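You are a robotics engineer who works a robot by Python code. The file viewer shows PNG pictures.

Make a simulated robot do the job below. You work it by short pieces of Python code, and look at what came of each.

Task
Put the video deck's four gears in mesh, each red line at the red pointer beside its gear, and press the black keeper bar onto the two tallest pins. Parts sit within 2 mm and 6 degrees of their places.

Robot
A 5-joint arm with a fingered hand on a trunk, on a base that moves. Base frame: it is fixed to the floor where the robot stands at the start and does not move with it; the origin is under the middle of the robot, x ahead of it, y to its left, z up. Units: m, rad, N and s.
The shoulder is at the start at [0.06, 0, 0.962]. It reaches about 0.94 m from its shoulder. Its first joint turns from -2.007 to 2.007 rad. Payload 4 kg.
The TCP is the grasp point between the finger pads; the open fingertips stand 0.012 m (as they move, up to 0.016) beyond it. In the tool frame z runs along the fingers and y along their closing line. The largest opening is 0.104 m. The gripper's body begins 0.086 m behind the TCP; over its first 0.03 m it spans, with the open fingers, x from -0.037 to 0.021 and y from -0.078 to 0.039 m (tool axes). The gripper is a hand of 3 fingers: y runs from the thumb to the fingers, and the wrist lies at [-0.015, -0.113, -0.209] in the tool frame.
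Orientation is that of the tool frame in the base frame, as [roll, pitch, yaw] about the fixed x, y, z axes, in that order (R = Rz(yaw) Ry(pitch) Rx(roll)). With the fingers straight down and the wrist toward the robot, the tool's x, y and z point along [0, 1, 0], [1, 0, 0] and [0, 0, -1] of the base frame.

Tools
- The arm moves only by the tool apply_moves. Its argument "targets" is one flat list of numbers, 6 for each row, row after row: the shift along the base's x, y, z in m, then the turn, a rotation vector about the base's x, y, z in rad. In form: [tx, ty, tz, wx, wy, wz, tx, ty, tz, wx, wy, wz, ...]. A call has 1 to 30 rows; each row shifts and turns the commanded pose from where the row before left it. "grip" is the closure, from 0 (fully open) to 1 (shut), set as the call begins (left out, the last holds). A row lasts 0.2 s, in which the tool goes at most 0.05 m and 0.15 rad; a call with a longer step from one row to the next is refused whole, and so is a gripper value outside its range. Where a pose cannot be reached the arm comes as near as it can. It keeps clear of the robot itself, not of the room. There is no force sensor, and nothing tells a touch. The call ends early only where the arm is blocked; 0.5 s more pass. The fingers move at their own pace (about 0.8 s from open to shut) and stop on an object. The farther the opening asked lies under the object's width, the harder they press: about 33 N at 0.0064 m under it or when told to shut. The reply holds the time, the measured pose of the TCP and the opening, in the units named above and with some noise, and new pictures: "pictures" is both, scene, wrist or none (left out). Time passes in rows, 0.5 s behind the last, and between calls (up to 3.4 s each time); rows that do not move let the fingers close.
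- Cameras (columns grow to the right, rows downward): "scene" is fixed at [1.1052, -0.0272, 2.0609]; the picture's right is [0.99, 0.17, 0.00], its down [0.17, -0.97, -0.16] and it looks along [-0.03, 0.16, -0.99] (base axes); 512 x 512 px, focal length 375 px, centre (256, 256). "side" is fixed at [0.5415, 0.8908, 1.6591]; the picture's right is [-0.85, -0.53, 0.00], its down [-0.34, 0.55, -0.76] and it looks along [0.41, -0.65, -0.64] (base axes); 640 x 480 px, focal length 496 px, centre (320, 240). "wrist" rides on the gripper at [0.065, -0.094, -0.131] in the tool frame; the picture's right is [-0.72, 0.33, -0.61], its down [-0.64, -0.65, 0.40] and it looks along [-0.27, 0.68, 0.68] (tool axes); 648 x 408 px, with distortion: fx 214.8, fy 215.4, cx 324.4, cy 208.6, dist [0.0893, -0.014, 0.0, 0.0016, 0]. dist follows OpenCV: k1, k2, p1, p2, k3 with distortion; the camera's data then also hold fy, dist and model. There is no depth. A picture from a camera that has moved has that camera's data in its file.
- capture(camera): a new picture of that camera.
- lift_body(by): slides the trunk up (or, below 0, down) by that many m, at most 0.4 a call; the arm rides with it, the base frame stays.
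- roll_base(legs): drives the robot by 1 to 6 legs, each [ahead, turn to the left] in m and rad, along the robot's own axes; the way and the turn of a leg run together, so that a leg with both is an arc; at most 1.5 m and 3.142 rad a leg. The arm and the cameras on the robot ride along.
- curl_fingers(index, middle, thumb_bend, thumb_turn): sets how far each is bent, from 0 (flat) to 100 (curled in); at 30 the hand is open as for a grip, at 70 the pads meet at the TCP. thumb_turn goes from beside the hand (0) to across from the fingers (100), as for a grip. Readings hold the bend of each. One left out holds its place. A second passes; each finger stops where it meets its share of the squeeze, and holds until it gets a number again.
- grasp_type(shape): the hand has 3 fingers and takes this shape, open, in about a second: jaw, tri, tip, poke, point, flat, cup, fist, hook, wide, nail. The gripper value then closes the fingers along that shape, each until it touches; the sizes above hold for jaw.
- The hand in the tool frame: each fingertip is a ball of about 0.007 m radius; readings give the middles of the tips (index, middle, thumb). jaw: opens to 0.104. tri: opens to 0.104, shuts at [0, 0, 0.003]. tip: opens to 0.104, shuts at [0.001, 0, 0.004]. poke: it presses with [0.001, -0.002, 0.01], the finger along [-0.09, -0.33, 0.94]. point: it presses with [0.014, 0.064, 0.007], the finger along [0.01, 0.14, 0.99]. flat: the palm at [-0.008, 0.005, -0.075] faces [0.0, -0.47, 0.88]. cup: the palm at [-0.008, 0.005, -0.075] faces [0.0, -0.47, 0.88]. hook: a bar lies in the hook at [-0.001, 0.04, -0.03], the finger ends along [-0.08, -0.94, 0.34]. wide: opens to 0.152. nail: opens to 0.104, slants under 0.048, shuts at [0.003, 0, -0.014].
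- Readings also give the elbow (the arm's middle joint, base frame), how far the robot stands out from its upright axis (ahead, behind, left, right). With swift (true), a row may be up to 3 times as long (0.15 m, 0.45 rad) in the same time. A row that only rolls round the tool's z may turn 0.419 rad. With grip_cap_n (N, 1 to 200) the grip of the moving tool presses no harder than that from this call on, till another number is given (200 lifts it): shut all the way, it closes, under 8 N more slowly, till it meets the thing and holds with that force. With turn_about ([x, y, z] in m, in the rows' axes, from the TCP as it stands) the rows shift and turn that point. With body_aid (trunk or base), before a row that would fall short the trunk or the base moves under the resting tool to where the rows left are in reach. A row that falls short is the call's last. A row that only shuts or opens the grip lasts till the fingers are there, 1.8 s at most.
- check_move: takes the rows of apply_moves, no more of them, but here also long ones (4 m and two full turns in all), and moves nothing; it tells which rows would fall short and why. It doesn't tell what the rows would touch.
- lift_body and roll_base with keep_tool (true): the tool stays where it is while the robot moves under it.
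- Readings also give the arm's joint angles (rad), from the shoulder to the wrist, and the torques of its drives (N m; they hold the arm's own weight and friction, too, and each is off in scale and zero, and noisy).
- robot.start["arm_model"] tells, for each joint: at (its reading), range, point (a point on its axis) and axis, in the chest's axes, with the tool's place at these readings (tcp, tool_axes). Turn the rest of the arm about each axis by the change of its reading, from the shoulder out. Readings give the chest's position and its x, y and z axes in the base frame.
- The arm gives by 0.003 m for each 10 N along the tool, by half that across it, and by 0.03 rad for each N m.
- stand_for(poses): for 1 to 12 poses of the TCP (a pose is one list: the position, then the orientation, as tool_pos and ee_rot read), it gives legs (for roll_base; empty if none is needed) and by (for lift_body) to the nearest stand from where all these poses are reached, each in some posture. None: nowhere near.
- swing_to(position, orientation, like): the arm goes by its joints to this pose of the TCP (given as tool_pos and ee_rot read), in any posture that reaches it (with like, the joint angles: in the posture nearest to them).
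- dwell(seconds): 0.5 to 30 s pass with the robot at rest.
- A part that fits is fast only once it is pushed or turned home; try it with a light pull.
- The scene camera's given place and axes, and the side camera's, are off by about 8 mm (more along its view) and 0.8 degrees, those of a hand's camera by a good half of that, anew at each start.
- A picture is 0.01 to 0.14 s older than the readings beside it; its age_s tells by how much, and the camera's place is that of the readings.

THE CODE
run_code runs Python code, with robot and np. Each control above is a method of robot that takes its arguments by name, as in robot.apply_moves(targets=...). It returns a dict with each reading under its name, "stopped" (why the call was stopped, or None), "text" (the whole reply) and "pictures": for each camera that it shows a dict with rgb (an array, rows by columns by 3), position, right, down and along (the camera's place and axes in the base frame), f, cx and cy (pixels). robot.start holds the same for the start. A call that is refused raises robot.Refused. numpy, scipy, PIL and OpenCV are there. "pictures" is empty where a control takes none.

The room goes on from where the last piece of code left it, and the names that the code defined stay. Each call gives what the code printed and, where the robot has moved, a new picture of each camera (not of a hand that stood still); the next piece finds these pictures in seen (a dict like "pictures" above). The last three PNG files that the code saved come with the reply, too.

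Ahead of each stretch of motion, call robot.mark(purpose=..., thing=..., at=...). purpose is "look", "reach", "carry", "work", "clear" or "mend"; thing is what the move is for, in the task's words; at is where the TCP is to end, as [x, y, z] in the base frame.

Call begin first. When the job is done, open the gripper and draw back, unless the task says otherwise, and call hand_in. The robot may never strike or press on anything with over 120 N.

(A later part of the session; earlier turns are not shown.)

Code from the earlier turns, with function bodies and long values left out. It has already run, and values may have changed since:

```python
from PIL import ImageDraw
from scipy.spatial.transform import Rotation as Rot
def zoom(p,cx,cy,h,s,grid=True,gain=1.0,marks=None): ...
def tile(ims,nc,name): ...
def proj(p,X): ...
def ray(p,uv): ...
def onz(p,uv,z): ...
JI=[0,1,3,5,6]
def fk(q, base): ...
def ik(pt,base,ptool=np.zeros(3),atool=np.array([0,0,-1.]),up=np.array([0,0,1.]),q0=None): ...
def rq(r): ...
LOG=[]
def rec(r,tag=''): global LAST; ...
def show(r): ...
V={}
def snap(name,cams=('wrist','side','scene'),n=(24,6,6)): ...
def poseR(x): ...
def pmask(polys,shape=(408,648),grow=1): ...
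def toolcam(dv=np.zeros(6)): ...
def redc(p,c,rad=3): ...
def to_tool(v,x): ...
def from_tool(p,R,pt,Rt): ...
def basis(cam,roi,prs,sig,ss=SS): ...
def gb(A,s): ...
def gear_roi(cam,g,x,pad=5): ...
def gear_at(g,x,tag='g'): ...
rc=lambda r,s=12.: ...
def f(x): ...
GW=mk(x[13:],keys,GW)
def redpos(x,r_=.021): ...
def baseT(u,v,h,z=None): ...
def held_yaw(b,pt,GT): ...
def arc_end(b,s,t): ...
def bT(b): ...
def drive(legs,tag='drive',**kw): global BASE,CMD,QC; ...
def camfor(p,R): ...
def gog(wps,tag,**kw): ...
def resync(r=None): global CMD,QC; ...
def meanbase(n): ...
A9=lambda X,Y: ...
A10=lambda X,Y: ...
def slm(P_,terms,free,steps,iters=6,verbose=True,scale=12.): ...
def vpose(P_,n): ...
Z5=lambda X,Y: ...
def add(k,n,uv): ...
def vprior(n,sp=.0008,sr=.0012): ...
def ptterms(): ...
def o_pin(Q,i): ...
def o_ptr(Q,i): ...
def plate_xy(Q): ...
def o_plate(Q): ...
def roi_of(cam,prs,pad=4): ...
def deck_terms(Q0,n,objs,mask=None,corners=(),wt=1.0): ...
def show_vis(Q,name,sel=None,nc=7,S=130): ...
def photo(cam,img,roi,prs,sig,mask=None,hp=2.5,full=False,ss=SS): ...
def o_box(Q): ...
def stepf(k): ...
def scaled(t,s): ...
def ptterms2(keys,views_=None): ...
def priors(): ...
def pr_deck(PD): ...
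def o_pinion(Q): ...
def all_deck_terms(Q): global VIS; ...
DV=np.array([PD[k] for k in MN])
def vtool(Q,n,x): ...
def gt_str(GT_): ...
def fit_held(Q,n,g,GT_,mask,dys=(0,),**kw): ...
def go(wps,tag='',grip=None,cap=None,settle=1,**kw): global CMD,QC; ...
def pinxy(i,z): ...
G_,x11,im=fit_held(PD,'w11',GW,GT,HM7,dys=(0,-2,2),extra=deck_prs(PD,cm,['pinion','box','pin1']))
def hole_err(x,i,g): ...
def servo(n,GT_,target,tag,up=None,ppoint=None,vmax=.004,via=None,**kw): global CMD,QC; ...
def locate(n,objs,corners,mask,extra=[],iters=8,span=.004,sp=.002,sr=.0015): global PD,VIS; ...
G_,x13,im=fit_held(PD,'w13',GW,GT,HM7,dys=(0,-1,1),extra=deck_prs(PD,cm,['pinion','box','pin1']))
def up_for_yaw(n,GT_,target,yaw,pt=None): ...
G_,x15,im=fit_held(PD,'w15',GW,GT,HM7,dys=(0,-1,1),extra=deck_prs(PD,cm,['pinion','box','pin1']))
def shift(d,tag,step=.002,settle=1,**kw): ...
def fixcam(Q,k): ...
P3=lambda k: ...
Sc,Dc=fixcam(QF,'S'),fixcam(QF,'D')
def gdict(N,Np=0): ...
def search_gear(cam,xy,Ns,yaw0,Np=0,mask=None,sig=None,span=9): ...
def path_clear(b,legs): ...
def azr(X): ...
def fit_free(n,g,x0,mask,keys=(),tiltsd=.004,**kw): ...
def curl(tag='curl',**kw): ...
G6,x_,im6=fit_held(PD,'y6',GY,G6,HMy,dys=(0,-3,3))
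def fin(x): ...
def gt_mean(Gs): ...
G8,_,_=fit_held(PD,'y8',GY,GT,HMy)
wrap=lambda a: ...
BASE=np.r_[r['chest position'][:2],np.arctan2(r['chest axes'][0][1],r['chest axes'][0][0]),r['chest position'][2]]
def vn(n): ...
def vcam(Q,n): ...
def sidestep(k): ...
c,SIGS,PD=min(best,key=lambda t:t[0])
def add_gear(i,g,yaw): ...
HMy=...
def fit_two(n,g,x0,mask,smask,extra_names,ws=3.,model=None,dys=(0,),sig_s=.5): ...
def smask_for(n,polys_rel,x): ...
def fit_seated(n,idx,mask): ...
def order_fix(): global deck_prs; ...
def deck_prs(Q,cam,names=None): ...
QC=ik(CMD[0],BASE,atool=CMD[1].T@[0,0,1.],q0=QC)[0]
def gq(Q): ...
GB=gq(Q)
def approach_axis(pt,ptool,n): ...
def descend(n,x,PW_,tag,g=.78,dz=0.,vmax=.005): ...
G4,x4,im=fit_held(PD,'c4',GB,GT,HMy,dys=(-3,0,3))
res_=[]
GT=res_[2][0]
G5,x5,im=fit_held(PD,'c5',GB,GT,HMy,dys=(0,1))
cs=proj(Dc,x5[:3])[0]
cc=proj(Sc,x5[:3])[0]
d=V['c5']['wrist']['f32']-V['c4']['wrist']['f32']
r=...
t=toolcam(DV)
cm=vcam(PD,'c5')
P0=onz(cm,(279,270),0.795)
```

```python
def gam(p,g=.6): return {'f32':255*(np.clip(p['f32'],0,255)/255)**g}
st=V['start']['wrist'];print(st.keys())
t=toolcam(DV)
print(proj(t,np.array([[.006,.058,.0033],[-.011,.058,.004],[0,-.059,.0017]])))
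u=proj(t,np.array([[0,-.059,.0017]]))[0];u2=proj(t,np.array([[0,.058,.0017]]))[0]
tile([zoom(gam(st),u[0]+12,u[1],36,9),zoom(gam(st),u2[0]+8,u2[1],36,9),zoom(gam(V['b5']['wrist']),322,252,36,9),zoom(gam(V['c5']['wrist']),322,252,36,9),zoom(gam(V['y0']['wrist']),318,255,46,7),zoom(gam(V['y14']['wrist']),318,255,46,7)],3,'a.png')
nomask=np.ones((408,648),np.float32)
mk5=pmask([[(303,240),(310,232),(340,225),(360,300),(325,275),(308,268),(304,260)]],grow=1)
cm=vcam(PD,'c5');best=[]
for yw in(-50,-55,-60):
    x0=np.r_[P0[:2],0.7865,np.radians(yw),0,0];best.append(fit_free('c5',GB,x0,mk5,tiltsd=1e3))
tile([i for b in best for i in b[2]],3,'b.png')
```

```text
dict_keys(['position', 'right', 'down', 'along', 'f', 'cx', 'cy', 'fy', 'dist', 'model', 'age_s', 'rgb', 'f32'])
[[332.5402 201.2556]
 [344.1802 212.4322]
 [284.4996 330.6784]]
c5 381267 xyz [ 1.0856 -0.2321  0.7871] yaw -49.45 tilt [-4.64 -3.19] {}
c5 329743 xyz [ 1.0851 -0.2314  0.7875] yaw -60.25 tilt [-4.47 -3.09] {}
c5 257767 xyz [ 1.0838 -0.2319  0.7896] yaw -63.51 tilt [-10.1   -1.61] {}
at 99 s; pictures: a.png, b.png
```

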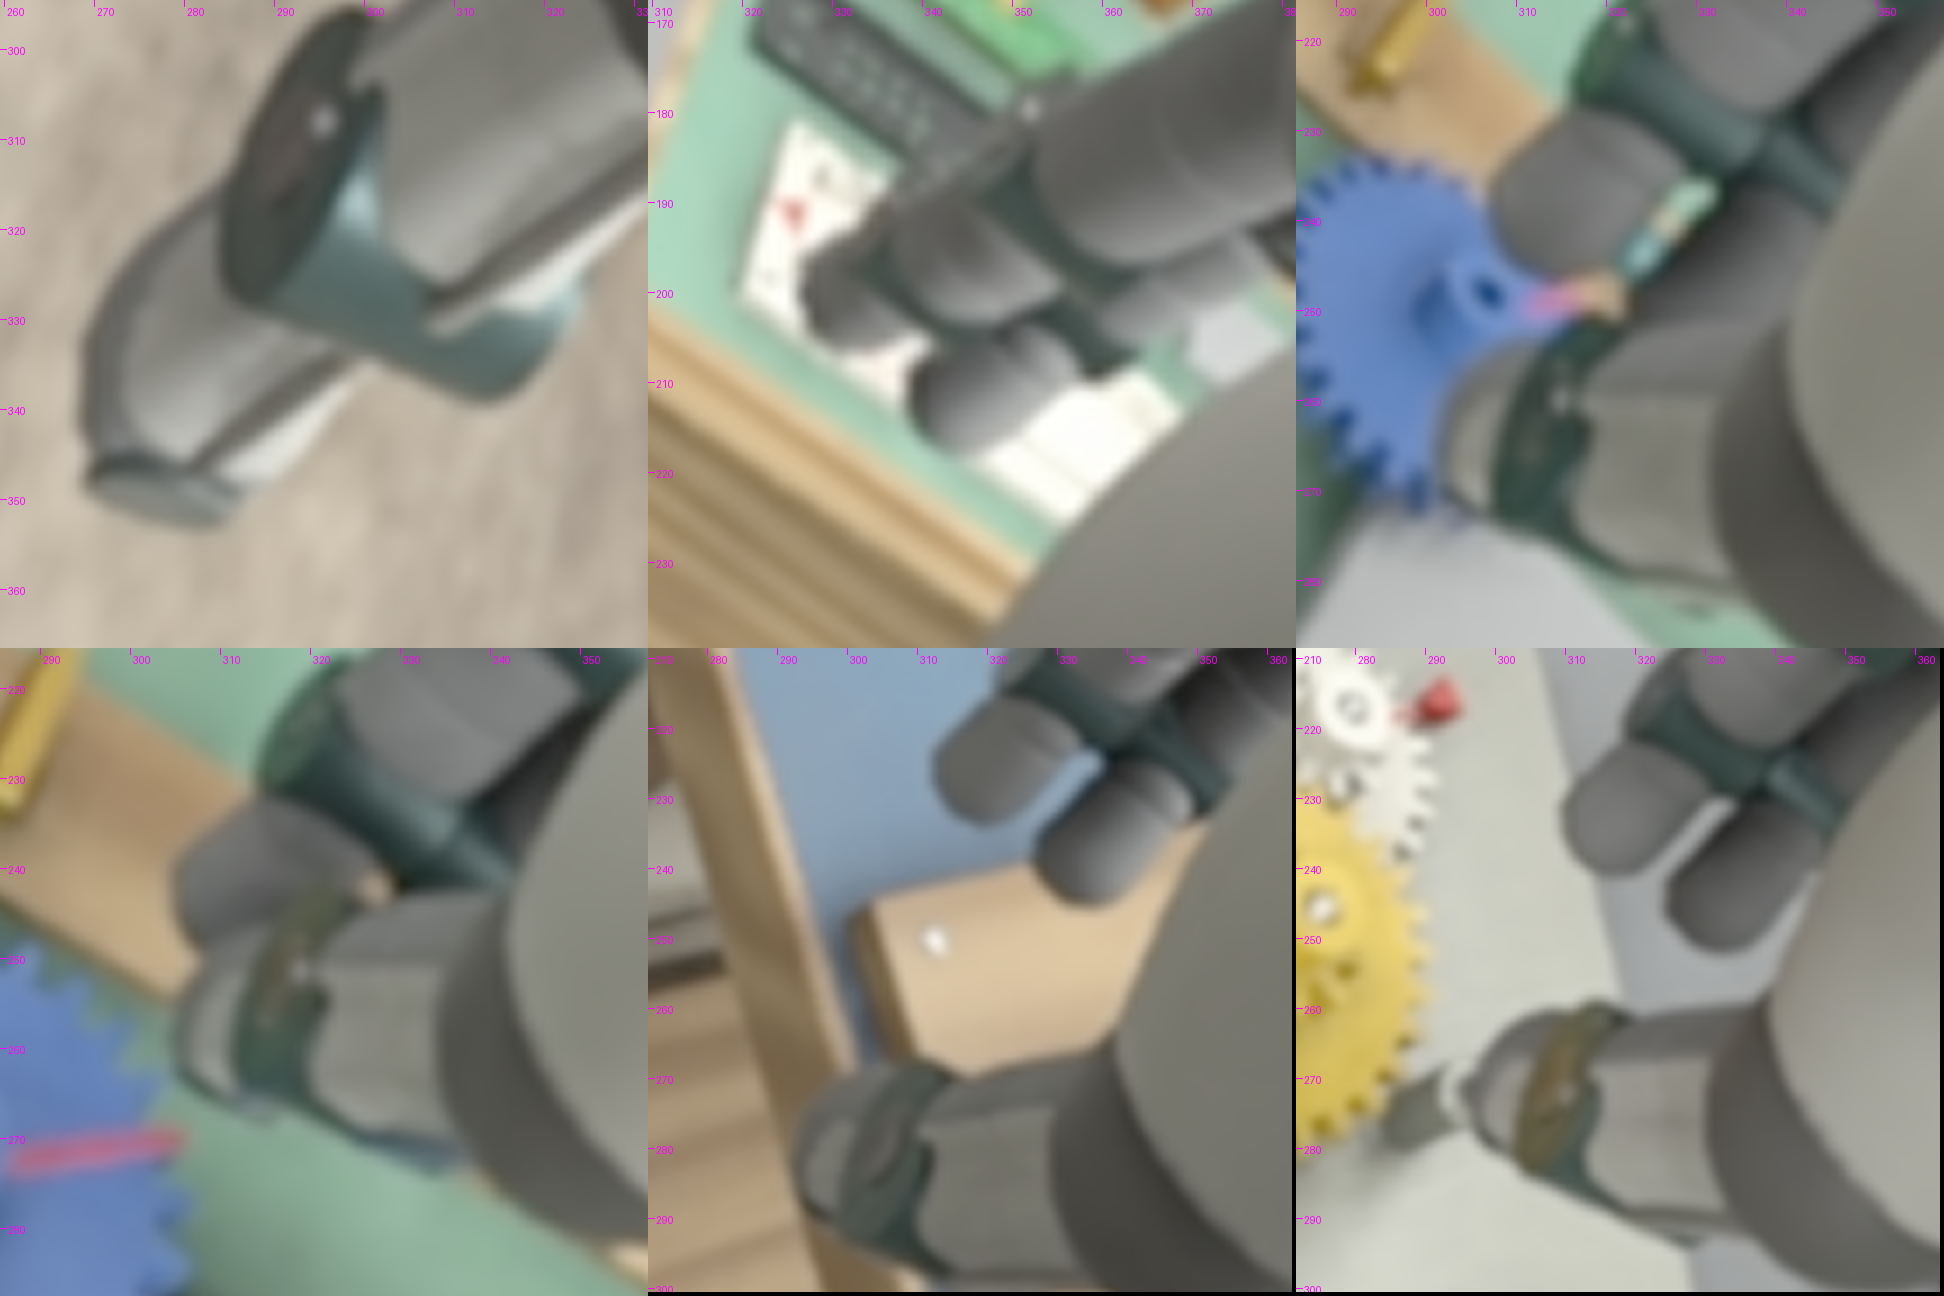

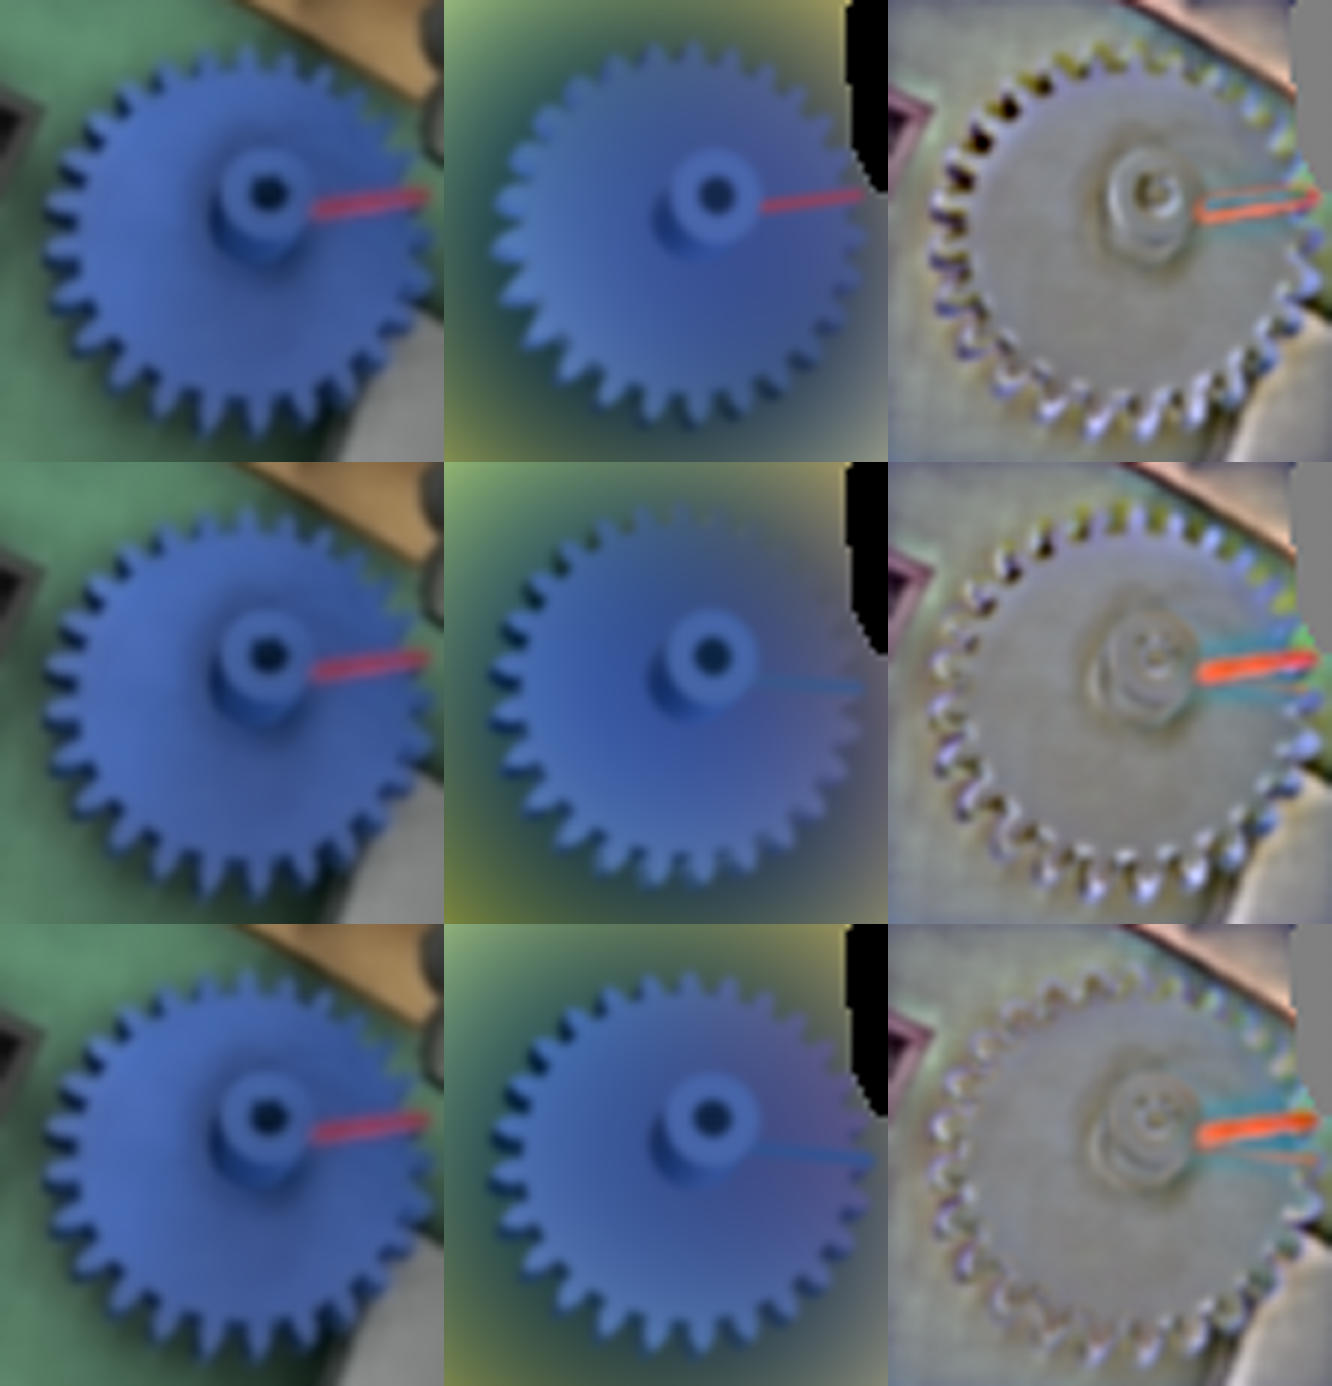

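```python
best=[]
for tl in(-10,-14):
    x0=np.r_[1.0838,-0.2319,0.7896,np.radians(-49.7),np.radians(tl),np.radians(-1)];best.append(fit_free('c5',GB,x0,mk5,tiltsd=1e3))
GBs=dict(GB,ro=.028,td=GW['td'],wp=GW['wp'])
for g_,ks in((GB,['h3','rh','h1']),(GBs,['h3','rh','h1'])):
    best.append(fit_free('c5',g_,best[1][1],mk5,keys=ks,tiltsd=1e3))
tile([i for b in best[1:] for i in b[2]],3,'b.png')
xC5=best[1][1]
robot.mark(purpose='mend',thing='blue gear',at=[float(xC5[0]),float(xC5[1]),float(xC5[2]-.003)])
r=rec(robot.grasp_type(shape='nail'),'nail');show(r);print(r['fingertips'],r['bend']);print(r['text'])
```

```text
c5 250675 xyz [ 1.0836 -0.2319  0.7899] yaw -50.03 tilt [-10.77  -1.04] {}
c5 240886 xyz [ 1.0833 -0.2318  0.7906] yaw -50.19 tilt [-11.25  -1.01] {}
c5 244959 xyz [ 1.0832 -0.2318  0.7909] yaw -50.28 tilt [-11.24  -1.01] {'h3': np.float64(14.74), 'rh': np.float64(6.56), 'h1': np.float64(5.66)}
c5 256264 xyz [ 1.0835 -0.2319  0.7905] yaw -50.34 tilt [-11.39  -0.68] {'h3': np.float64(14.46), 'rh': np.float64(6.61), 'h1': np.float64(5.51)}
t 100.3 pos [1.097, -0.2432, 0.8336] T [ 0.1955 -0.4191  0.8336] rot [3.095, -0.094, 1.637] w 0.0973 stopped None
  q [ 1.677  0.23   2.213 -0.002  0.147] tau [ -0.75 -11.8   -6.9   -0.83   0.04] base [0.6271, -0.4076, 1.854] chest [0.6288, -0.4088, 0.9606]
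[[0.0014, 0.0569, 0.0034], [-0.0083, -0.0049, -0.0441], [0.0005, -0.055, 0.0033]] [31.0, 91.0, 33.0, 98.0]
t: 100.3
tool_pos: [1.097, -0.2432, 0.8336]
ee_rot: [3.095, -0.094, 1.637]
width: 0.0973
shape: nail
bend: [31.0, 91.0, 33.0, 98.0]
fingertips: [[0.0014, 0.0569, 0.0034], [-0.0083, -0.0049, -0.0441], [0.0005, -0.055, 0.0033]]
joint angles: [1.677, 0.23, 0.0, 2.213, 0.0, -0.002, 0.147]
joint torques: [-0.75, -11.8, 0.15, -6.9, -0.12, -0.83, 0.04]
elbow: [0.7269, -0.3285, 1.2856]
trunk travel left (down, up): [-0.475, 0.515]
robot x, y, heading: [0.6271, -0.4076, 1.854]
stands out: [0.286, 0.286, 0.326, 0.563]
chest position: [0.6288, -0.4088, 0.9606]
chest axes: [[-0.2811, 0.9597, 0.0], [-0.9597, -0.2811, 0.0], [0.0, 0.0, 1.0]]
at 101 s; pictures: scene, wrist, side, b.png
```

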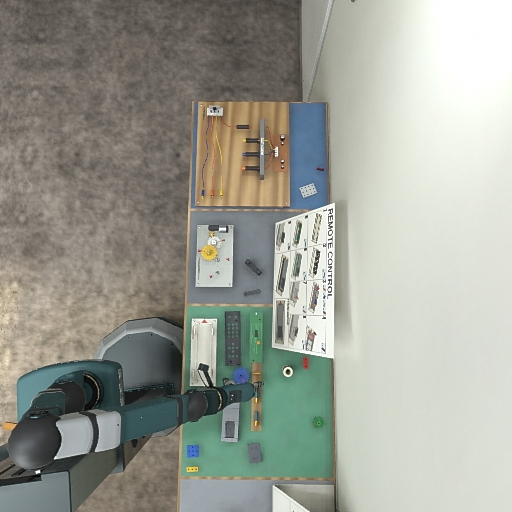

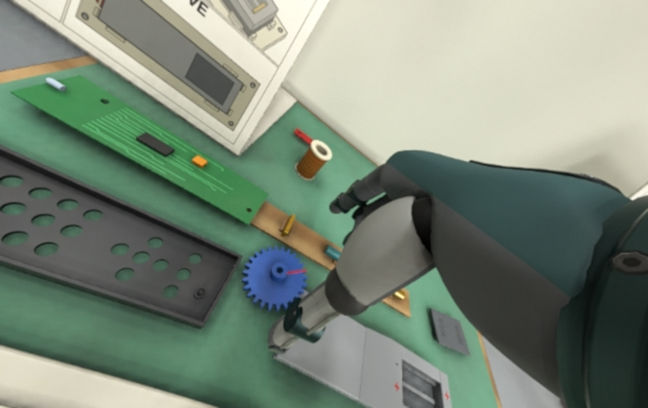

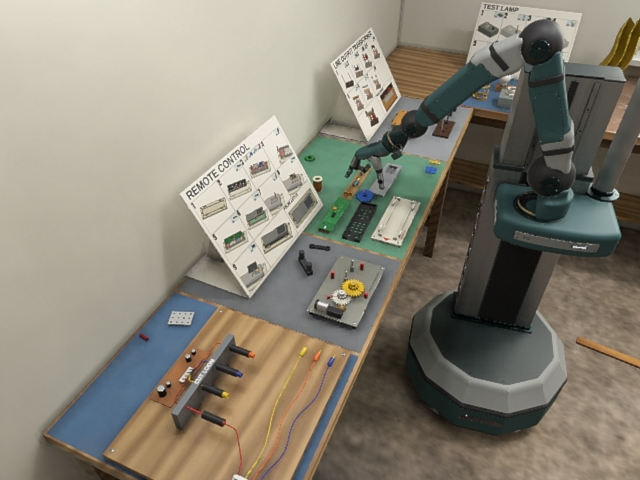

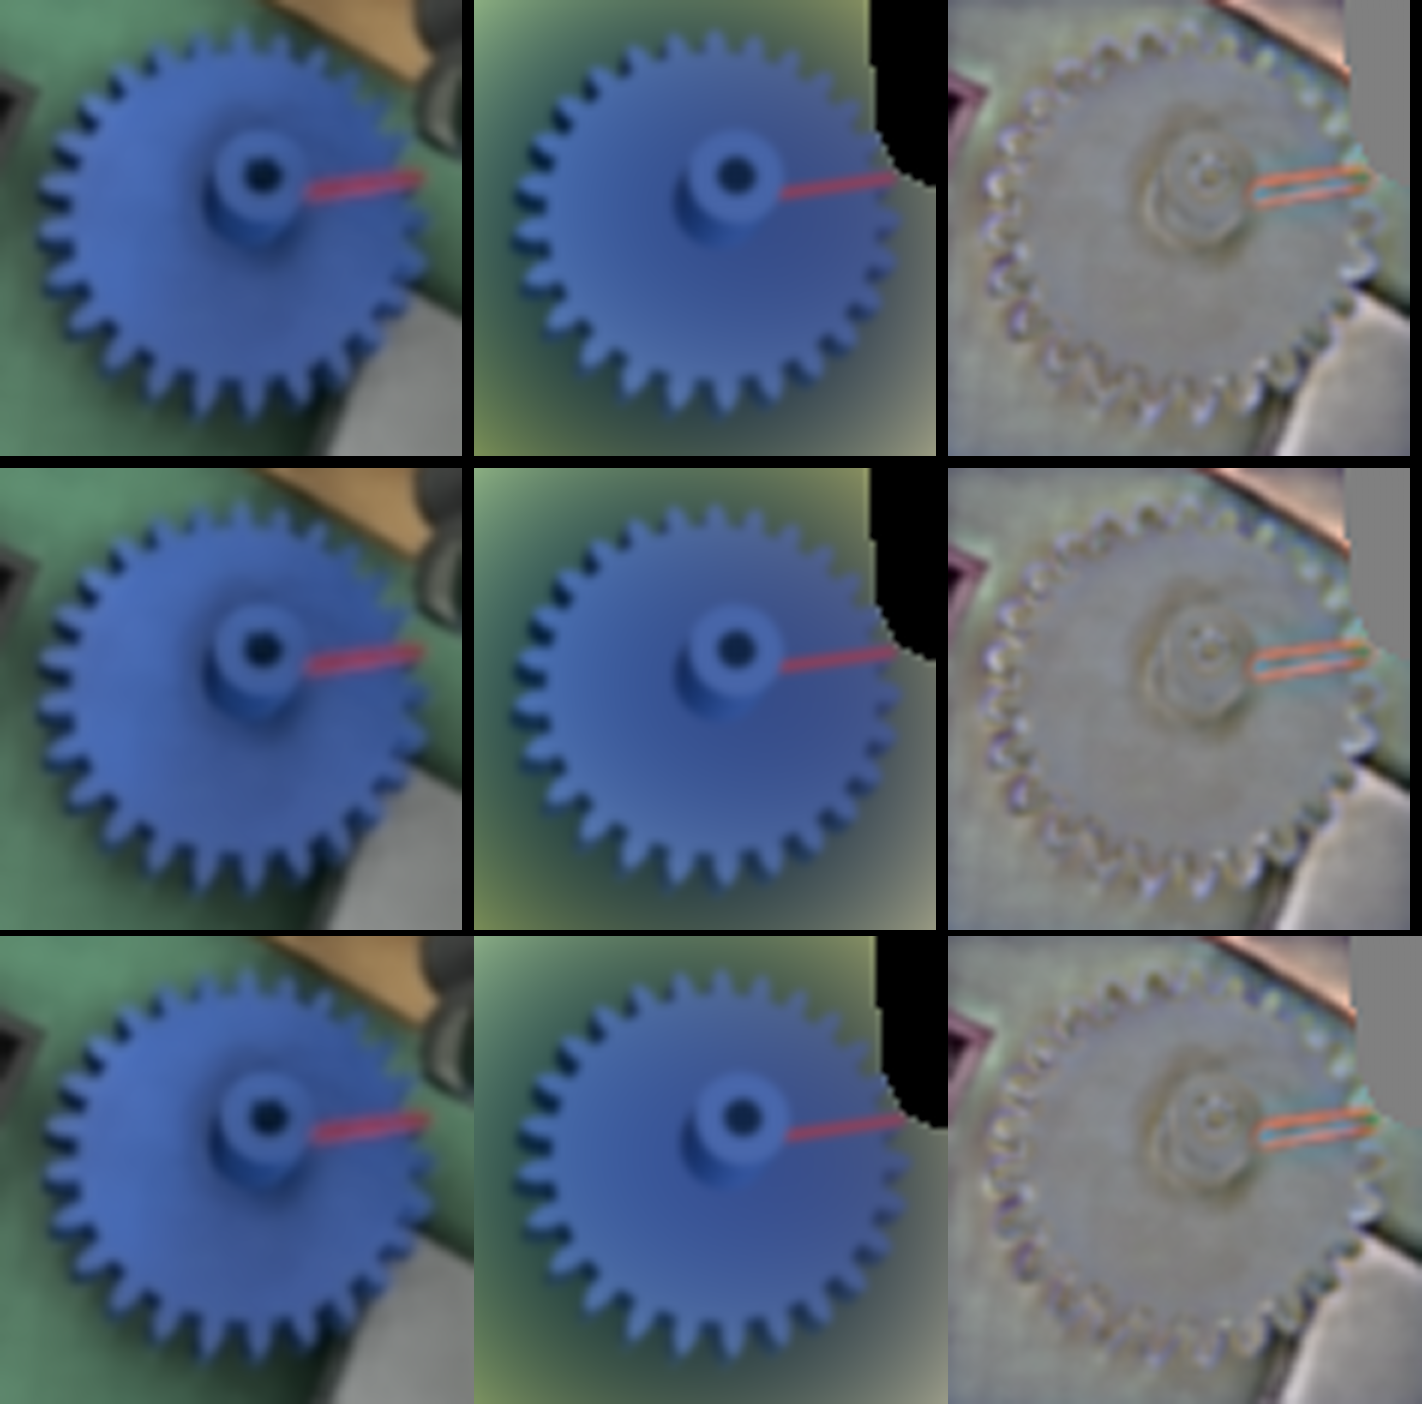

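```python
snap('n0')
nB=poseR(xC5)[:,2];AZ=np.array([0,0,-1.])
PN=np.array([.0015,0,.022])
q,p,R,e=ik(xC5[:3],BASE,PN,AZ,up=nB,q0=QC);print(p,q,e)
r=go([xC5[:3]],'n1',grip=.78,cap=5,ptool=PN,atool=R.T@[0,0,1.],cyl=False,vmax=.008,settle=2)
snap('n1',n=(24,16,6))
print(r['fingertips'],r['width'])
cs=proj(Dc,np.array(r['tool_pos']))[0]
tile([zoom(gam(V['n0']['wrist']),290,335,36,9),zoom(gam(V['n1']['wrist']),322,255,46,7),zoom(gam(V['n1']['side']),cs[0],cs[1],22,14)],3,'a.png')
```

```text
[ 1.0837 -0.2288  0.8124] [ 1.6083  0.2834  2.1556  0.114  -0.3269] 1.5543122344752192e-15
t 124.0 pos [1.0826, -0.2301, 0.8152] T [ 0.1835 -0.4038  0.8152] rot [-3.06, 0.185, 2.098] w 0.0233 stopped None
  q [ 1.607  0.279  2.157  0.113 -0.335] tau [ -1.   -12.92  -6.8   -0.68   0.07] base [0.6271, -0.4076, 1.854] chest [0.6288, -0.4088, 0.9606]
  rows 8 err mm [-1.1 -1.3  2.8] by joints [0.1 0.4 1.7] rot [-0.19 -0.28  0.46] tips [[0.0016, 0.017, -0.0147], [-0.0092, -0.0041, -0.0475], [0.0014, -0.0217, -0.0159]] [72.0, 94.0, 50.0, 100.0]
[[0.0016, 0.017, -0.0147], [-0.0092, -0.0041, -0.0475], [0.0014, -0.0217, -0.0159]] 0.0233
at 124 s; pictures: scene, wrist, side, a.png
```

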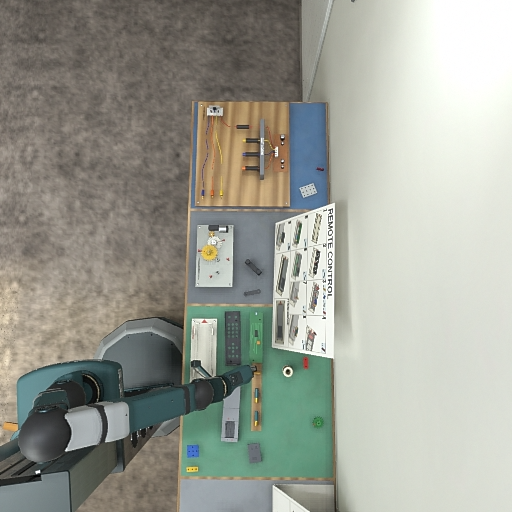

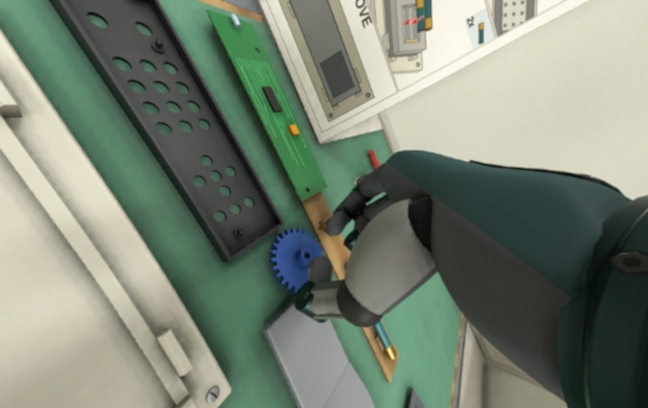

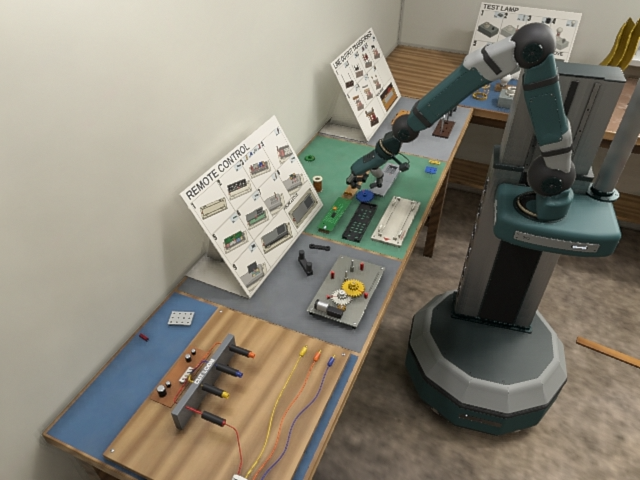

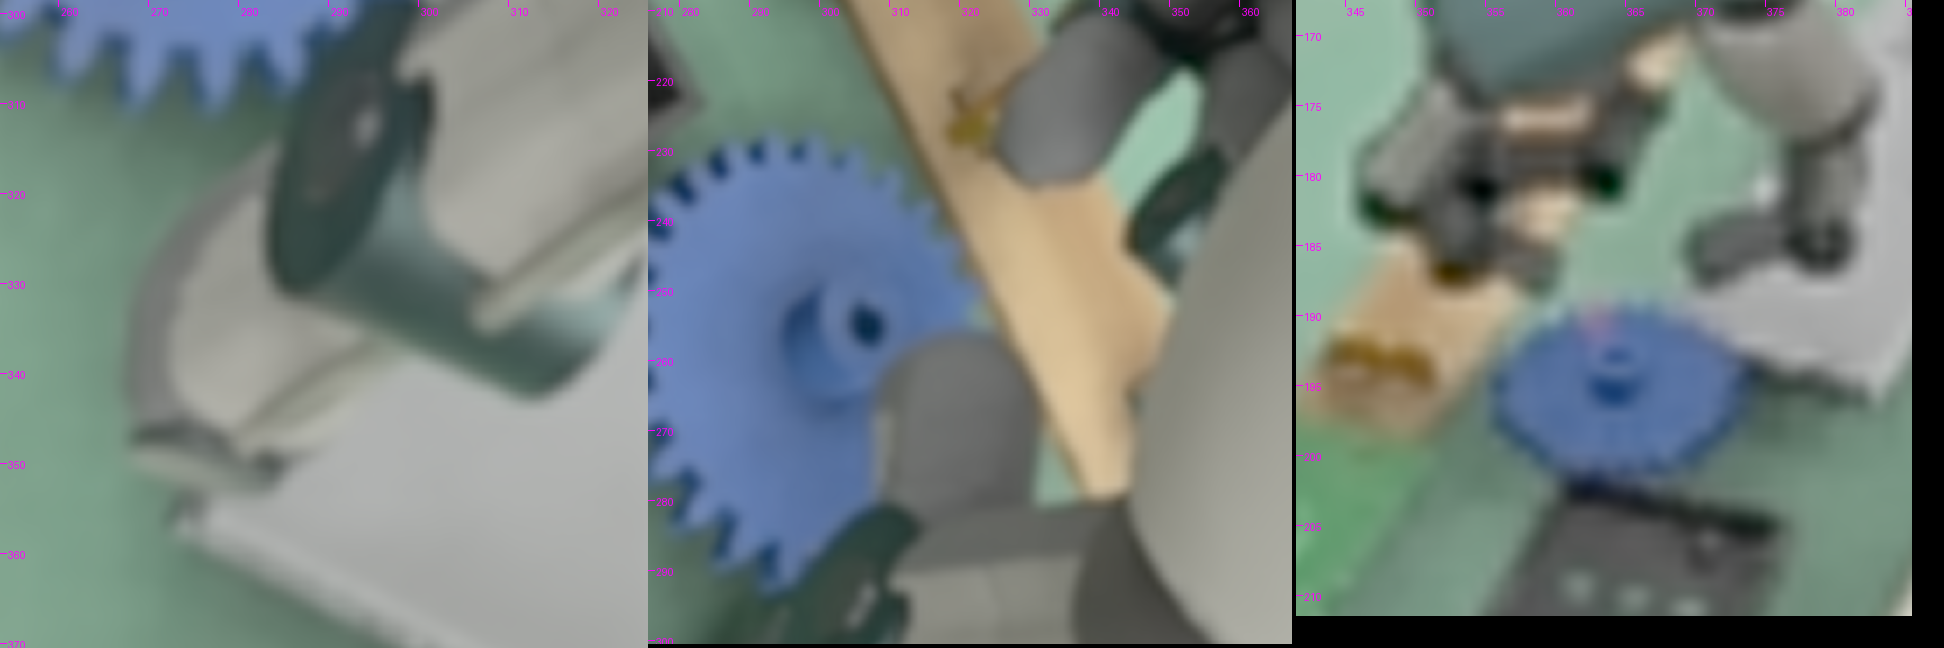

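```python
t=toolcam(DV)
def onx(cam,uv,x):
    d=ray(cam,uv);d=np.ravel(d);s=(x-cam['position'][0])/d[0];return cam['position']+s*d
for nm,uv,x in [('joint near',(291.5,313.5),.009),('joint near',(291.5,313.5),.008),('joint near',(291.5,313.5),.010),('nail mid lower',(276,352),0.),('nail mid upper',(276.5,347.5),0.),('nail near',(269,348),.004),('nail near',(269,348),.005),('nail far',(285,351.5),-.004),('nail far',(285,351.5),-.005),('dorsal ridge a',(298,336),0),('dorsal ridge b',(286,347),0)]:
    print(nm,x,(onx(t,uv,x)*1e3).round(1))
def ballpts(c,r,n=60):
    d=c-t['position'];d/=np.linalg.norm(d);a=np.cross(d,[1,0,0]);a/=np.linalg.norm(a);b=np.cross(d,a);th=np.linspace(0,2*np.pi,n);return proj(t,c+r*(np.outer(np.cos(th),a)+np.outer(np.sin(th),b)))
m0=list(ballpts(np.array([0,-.0595,.002]),.007))
m1=list(ballpts(np.array([.0016,.017,-.0147]),.007))+list(ballpts(np.array([.0014,-.0217,-.0159]),.007))
m2=list(ballpts(np.array([.006,.024,.0039]),.007))+list(ballpts(np.array([-.011,.0235,.0035]),.007))+list(ballpts(np.array([0,-.025,.003]),.007))
tile([zoom(gam(st),287,335,28,14,marks=m0),zoom(gam(V['n1']['wrist'],.5),325,247,33,12,marks=m1),zoom(gam(V['n1']['wrist'],.5),335,225,16,24),zoom(gam(V['y0']['wrist']),318,255,44,9,marks=m2)],2,'a.png')
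```

```text
joint near 0.009 [  9.  -55.3 -16.8]
joint near 0.008 [  8.  -54.6 -14.7]
joint near 0.01 [ 10.  -56.  -18.9]
nail mid lower 0.0 [  0.  -69.9   1.2]
nail mid upper 0.0 [  0.  -67.7   2.8]
nail near 0.004 [  4.  -69.6   3.2]
nail near 0.005 [  5.  -70.    0.9]
nail far -0.004 [ -4. -68.  -1.]
nail far -0.005 [ -5.  -67.6   0.9]
dorsal ridge a 0 [  0.  -62.3 -16.1]
dorsal ridge b 0 [  0.  -67.4  -7.8]
at 124 s; pictures: a.png
```

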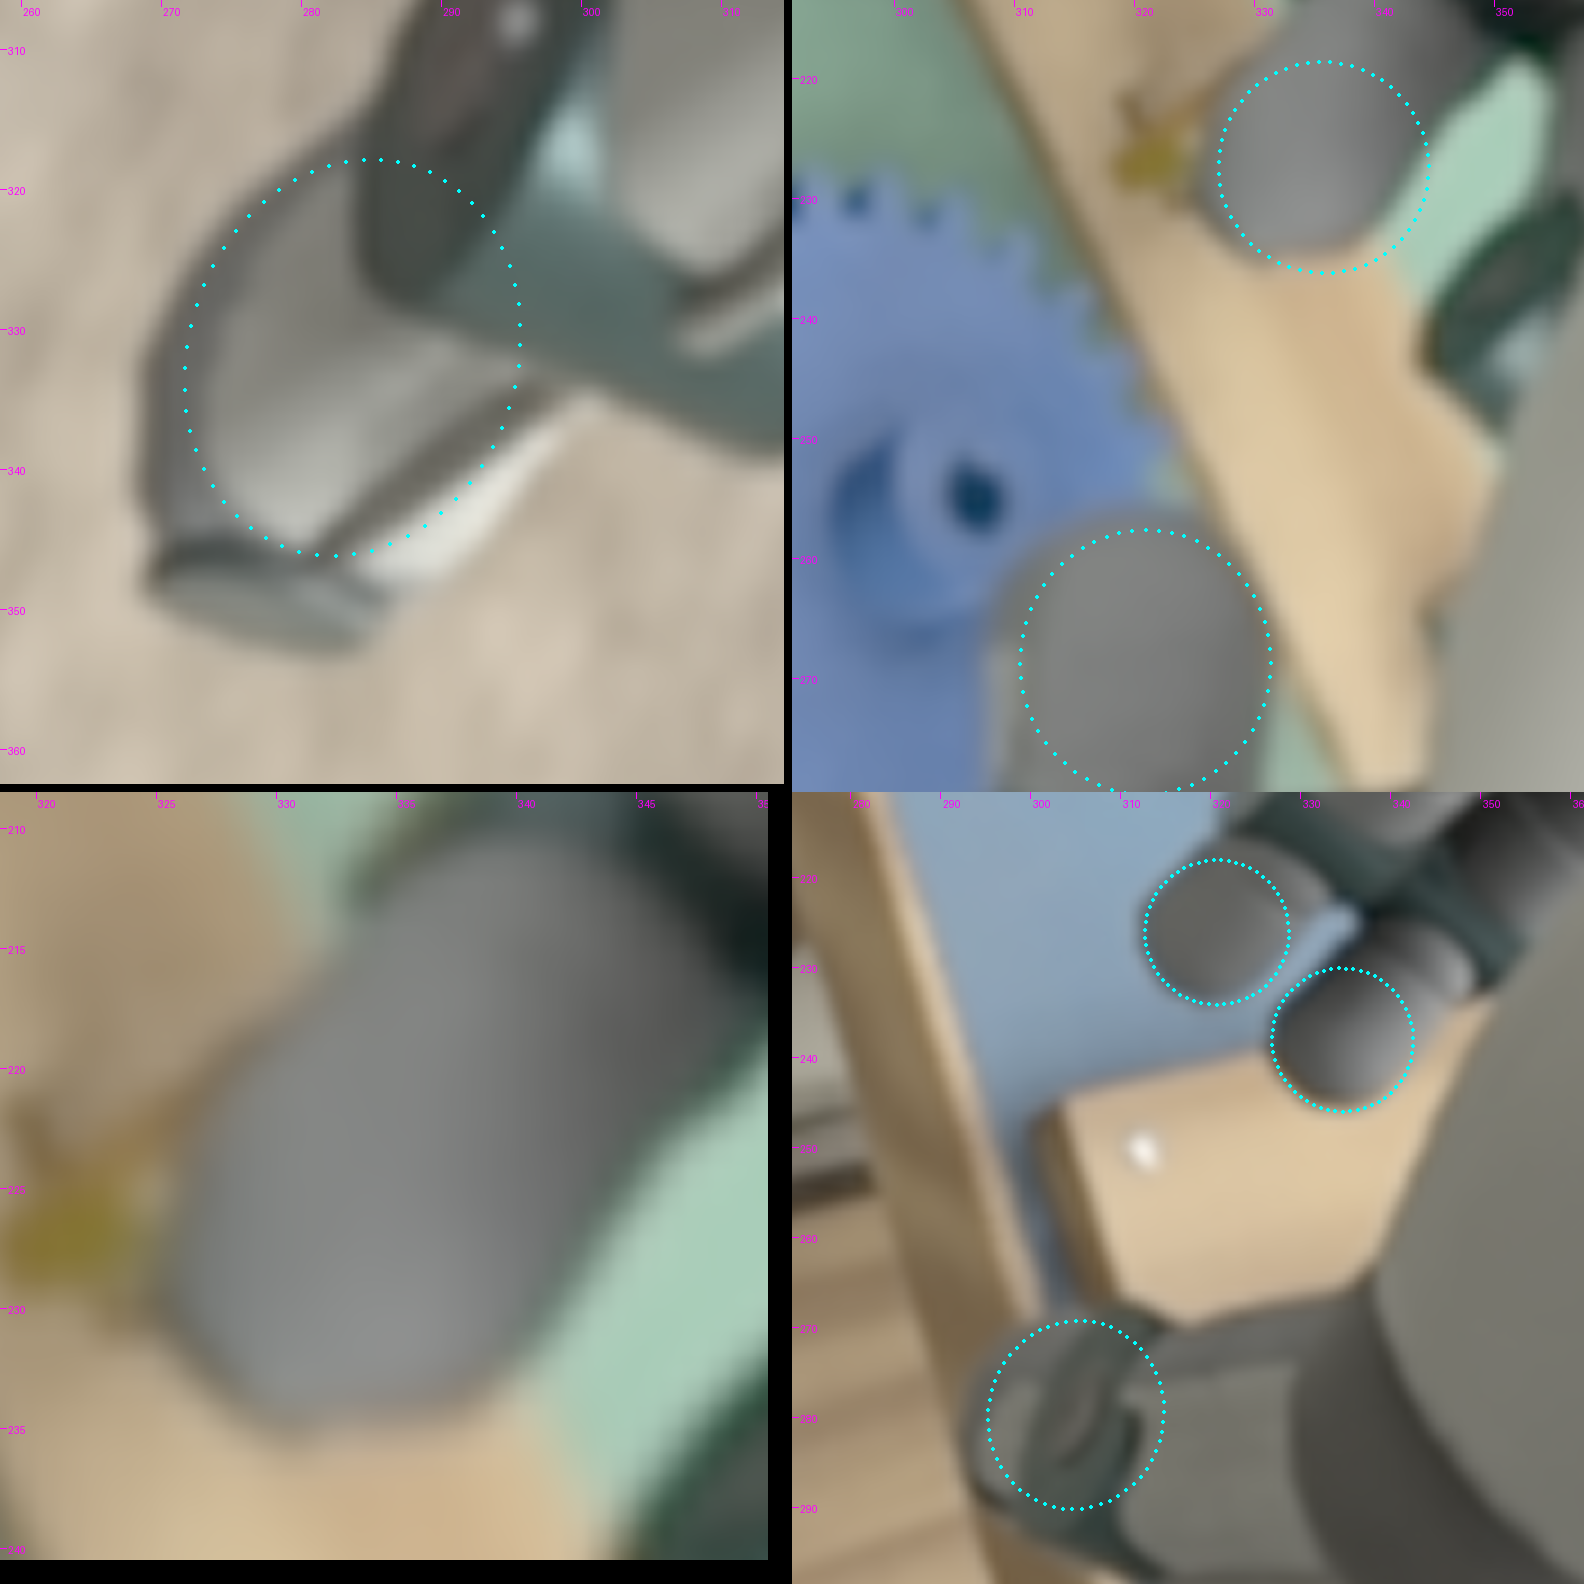

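```python
ims=[]
for n in ['y6','y8','y11','w6','b4','c3','c4','w7']:
    im=zoom(gam(V[n]['wrist'],.55),317,250,20,12);ImageDraw.Draw(im).text((200,20),n,fill=(255,255,0));ims.append(im)
tile(ims,4,'a.png')
ims=[]
for n in ['y3','y6','y7','w5','w7','b3','b4','c2','c3','c4','y11','y12']:
    if 'side' not in V[n]: continue
    cs=proj(Dc,vpose(PD,n)[0])[0];im=zoom(gam(V[n]['side'],.6),cs[0],cs[1]+2,16,14);ImageDraw.Draw(im).text((200,20),n,fill=(255,255,0));ims.append(im)
tile(ims,4,'b.png')
```

```text
at 124 s; pictures: a.png, b.png
```

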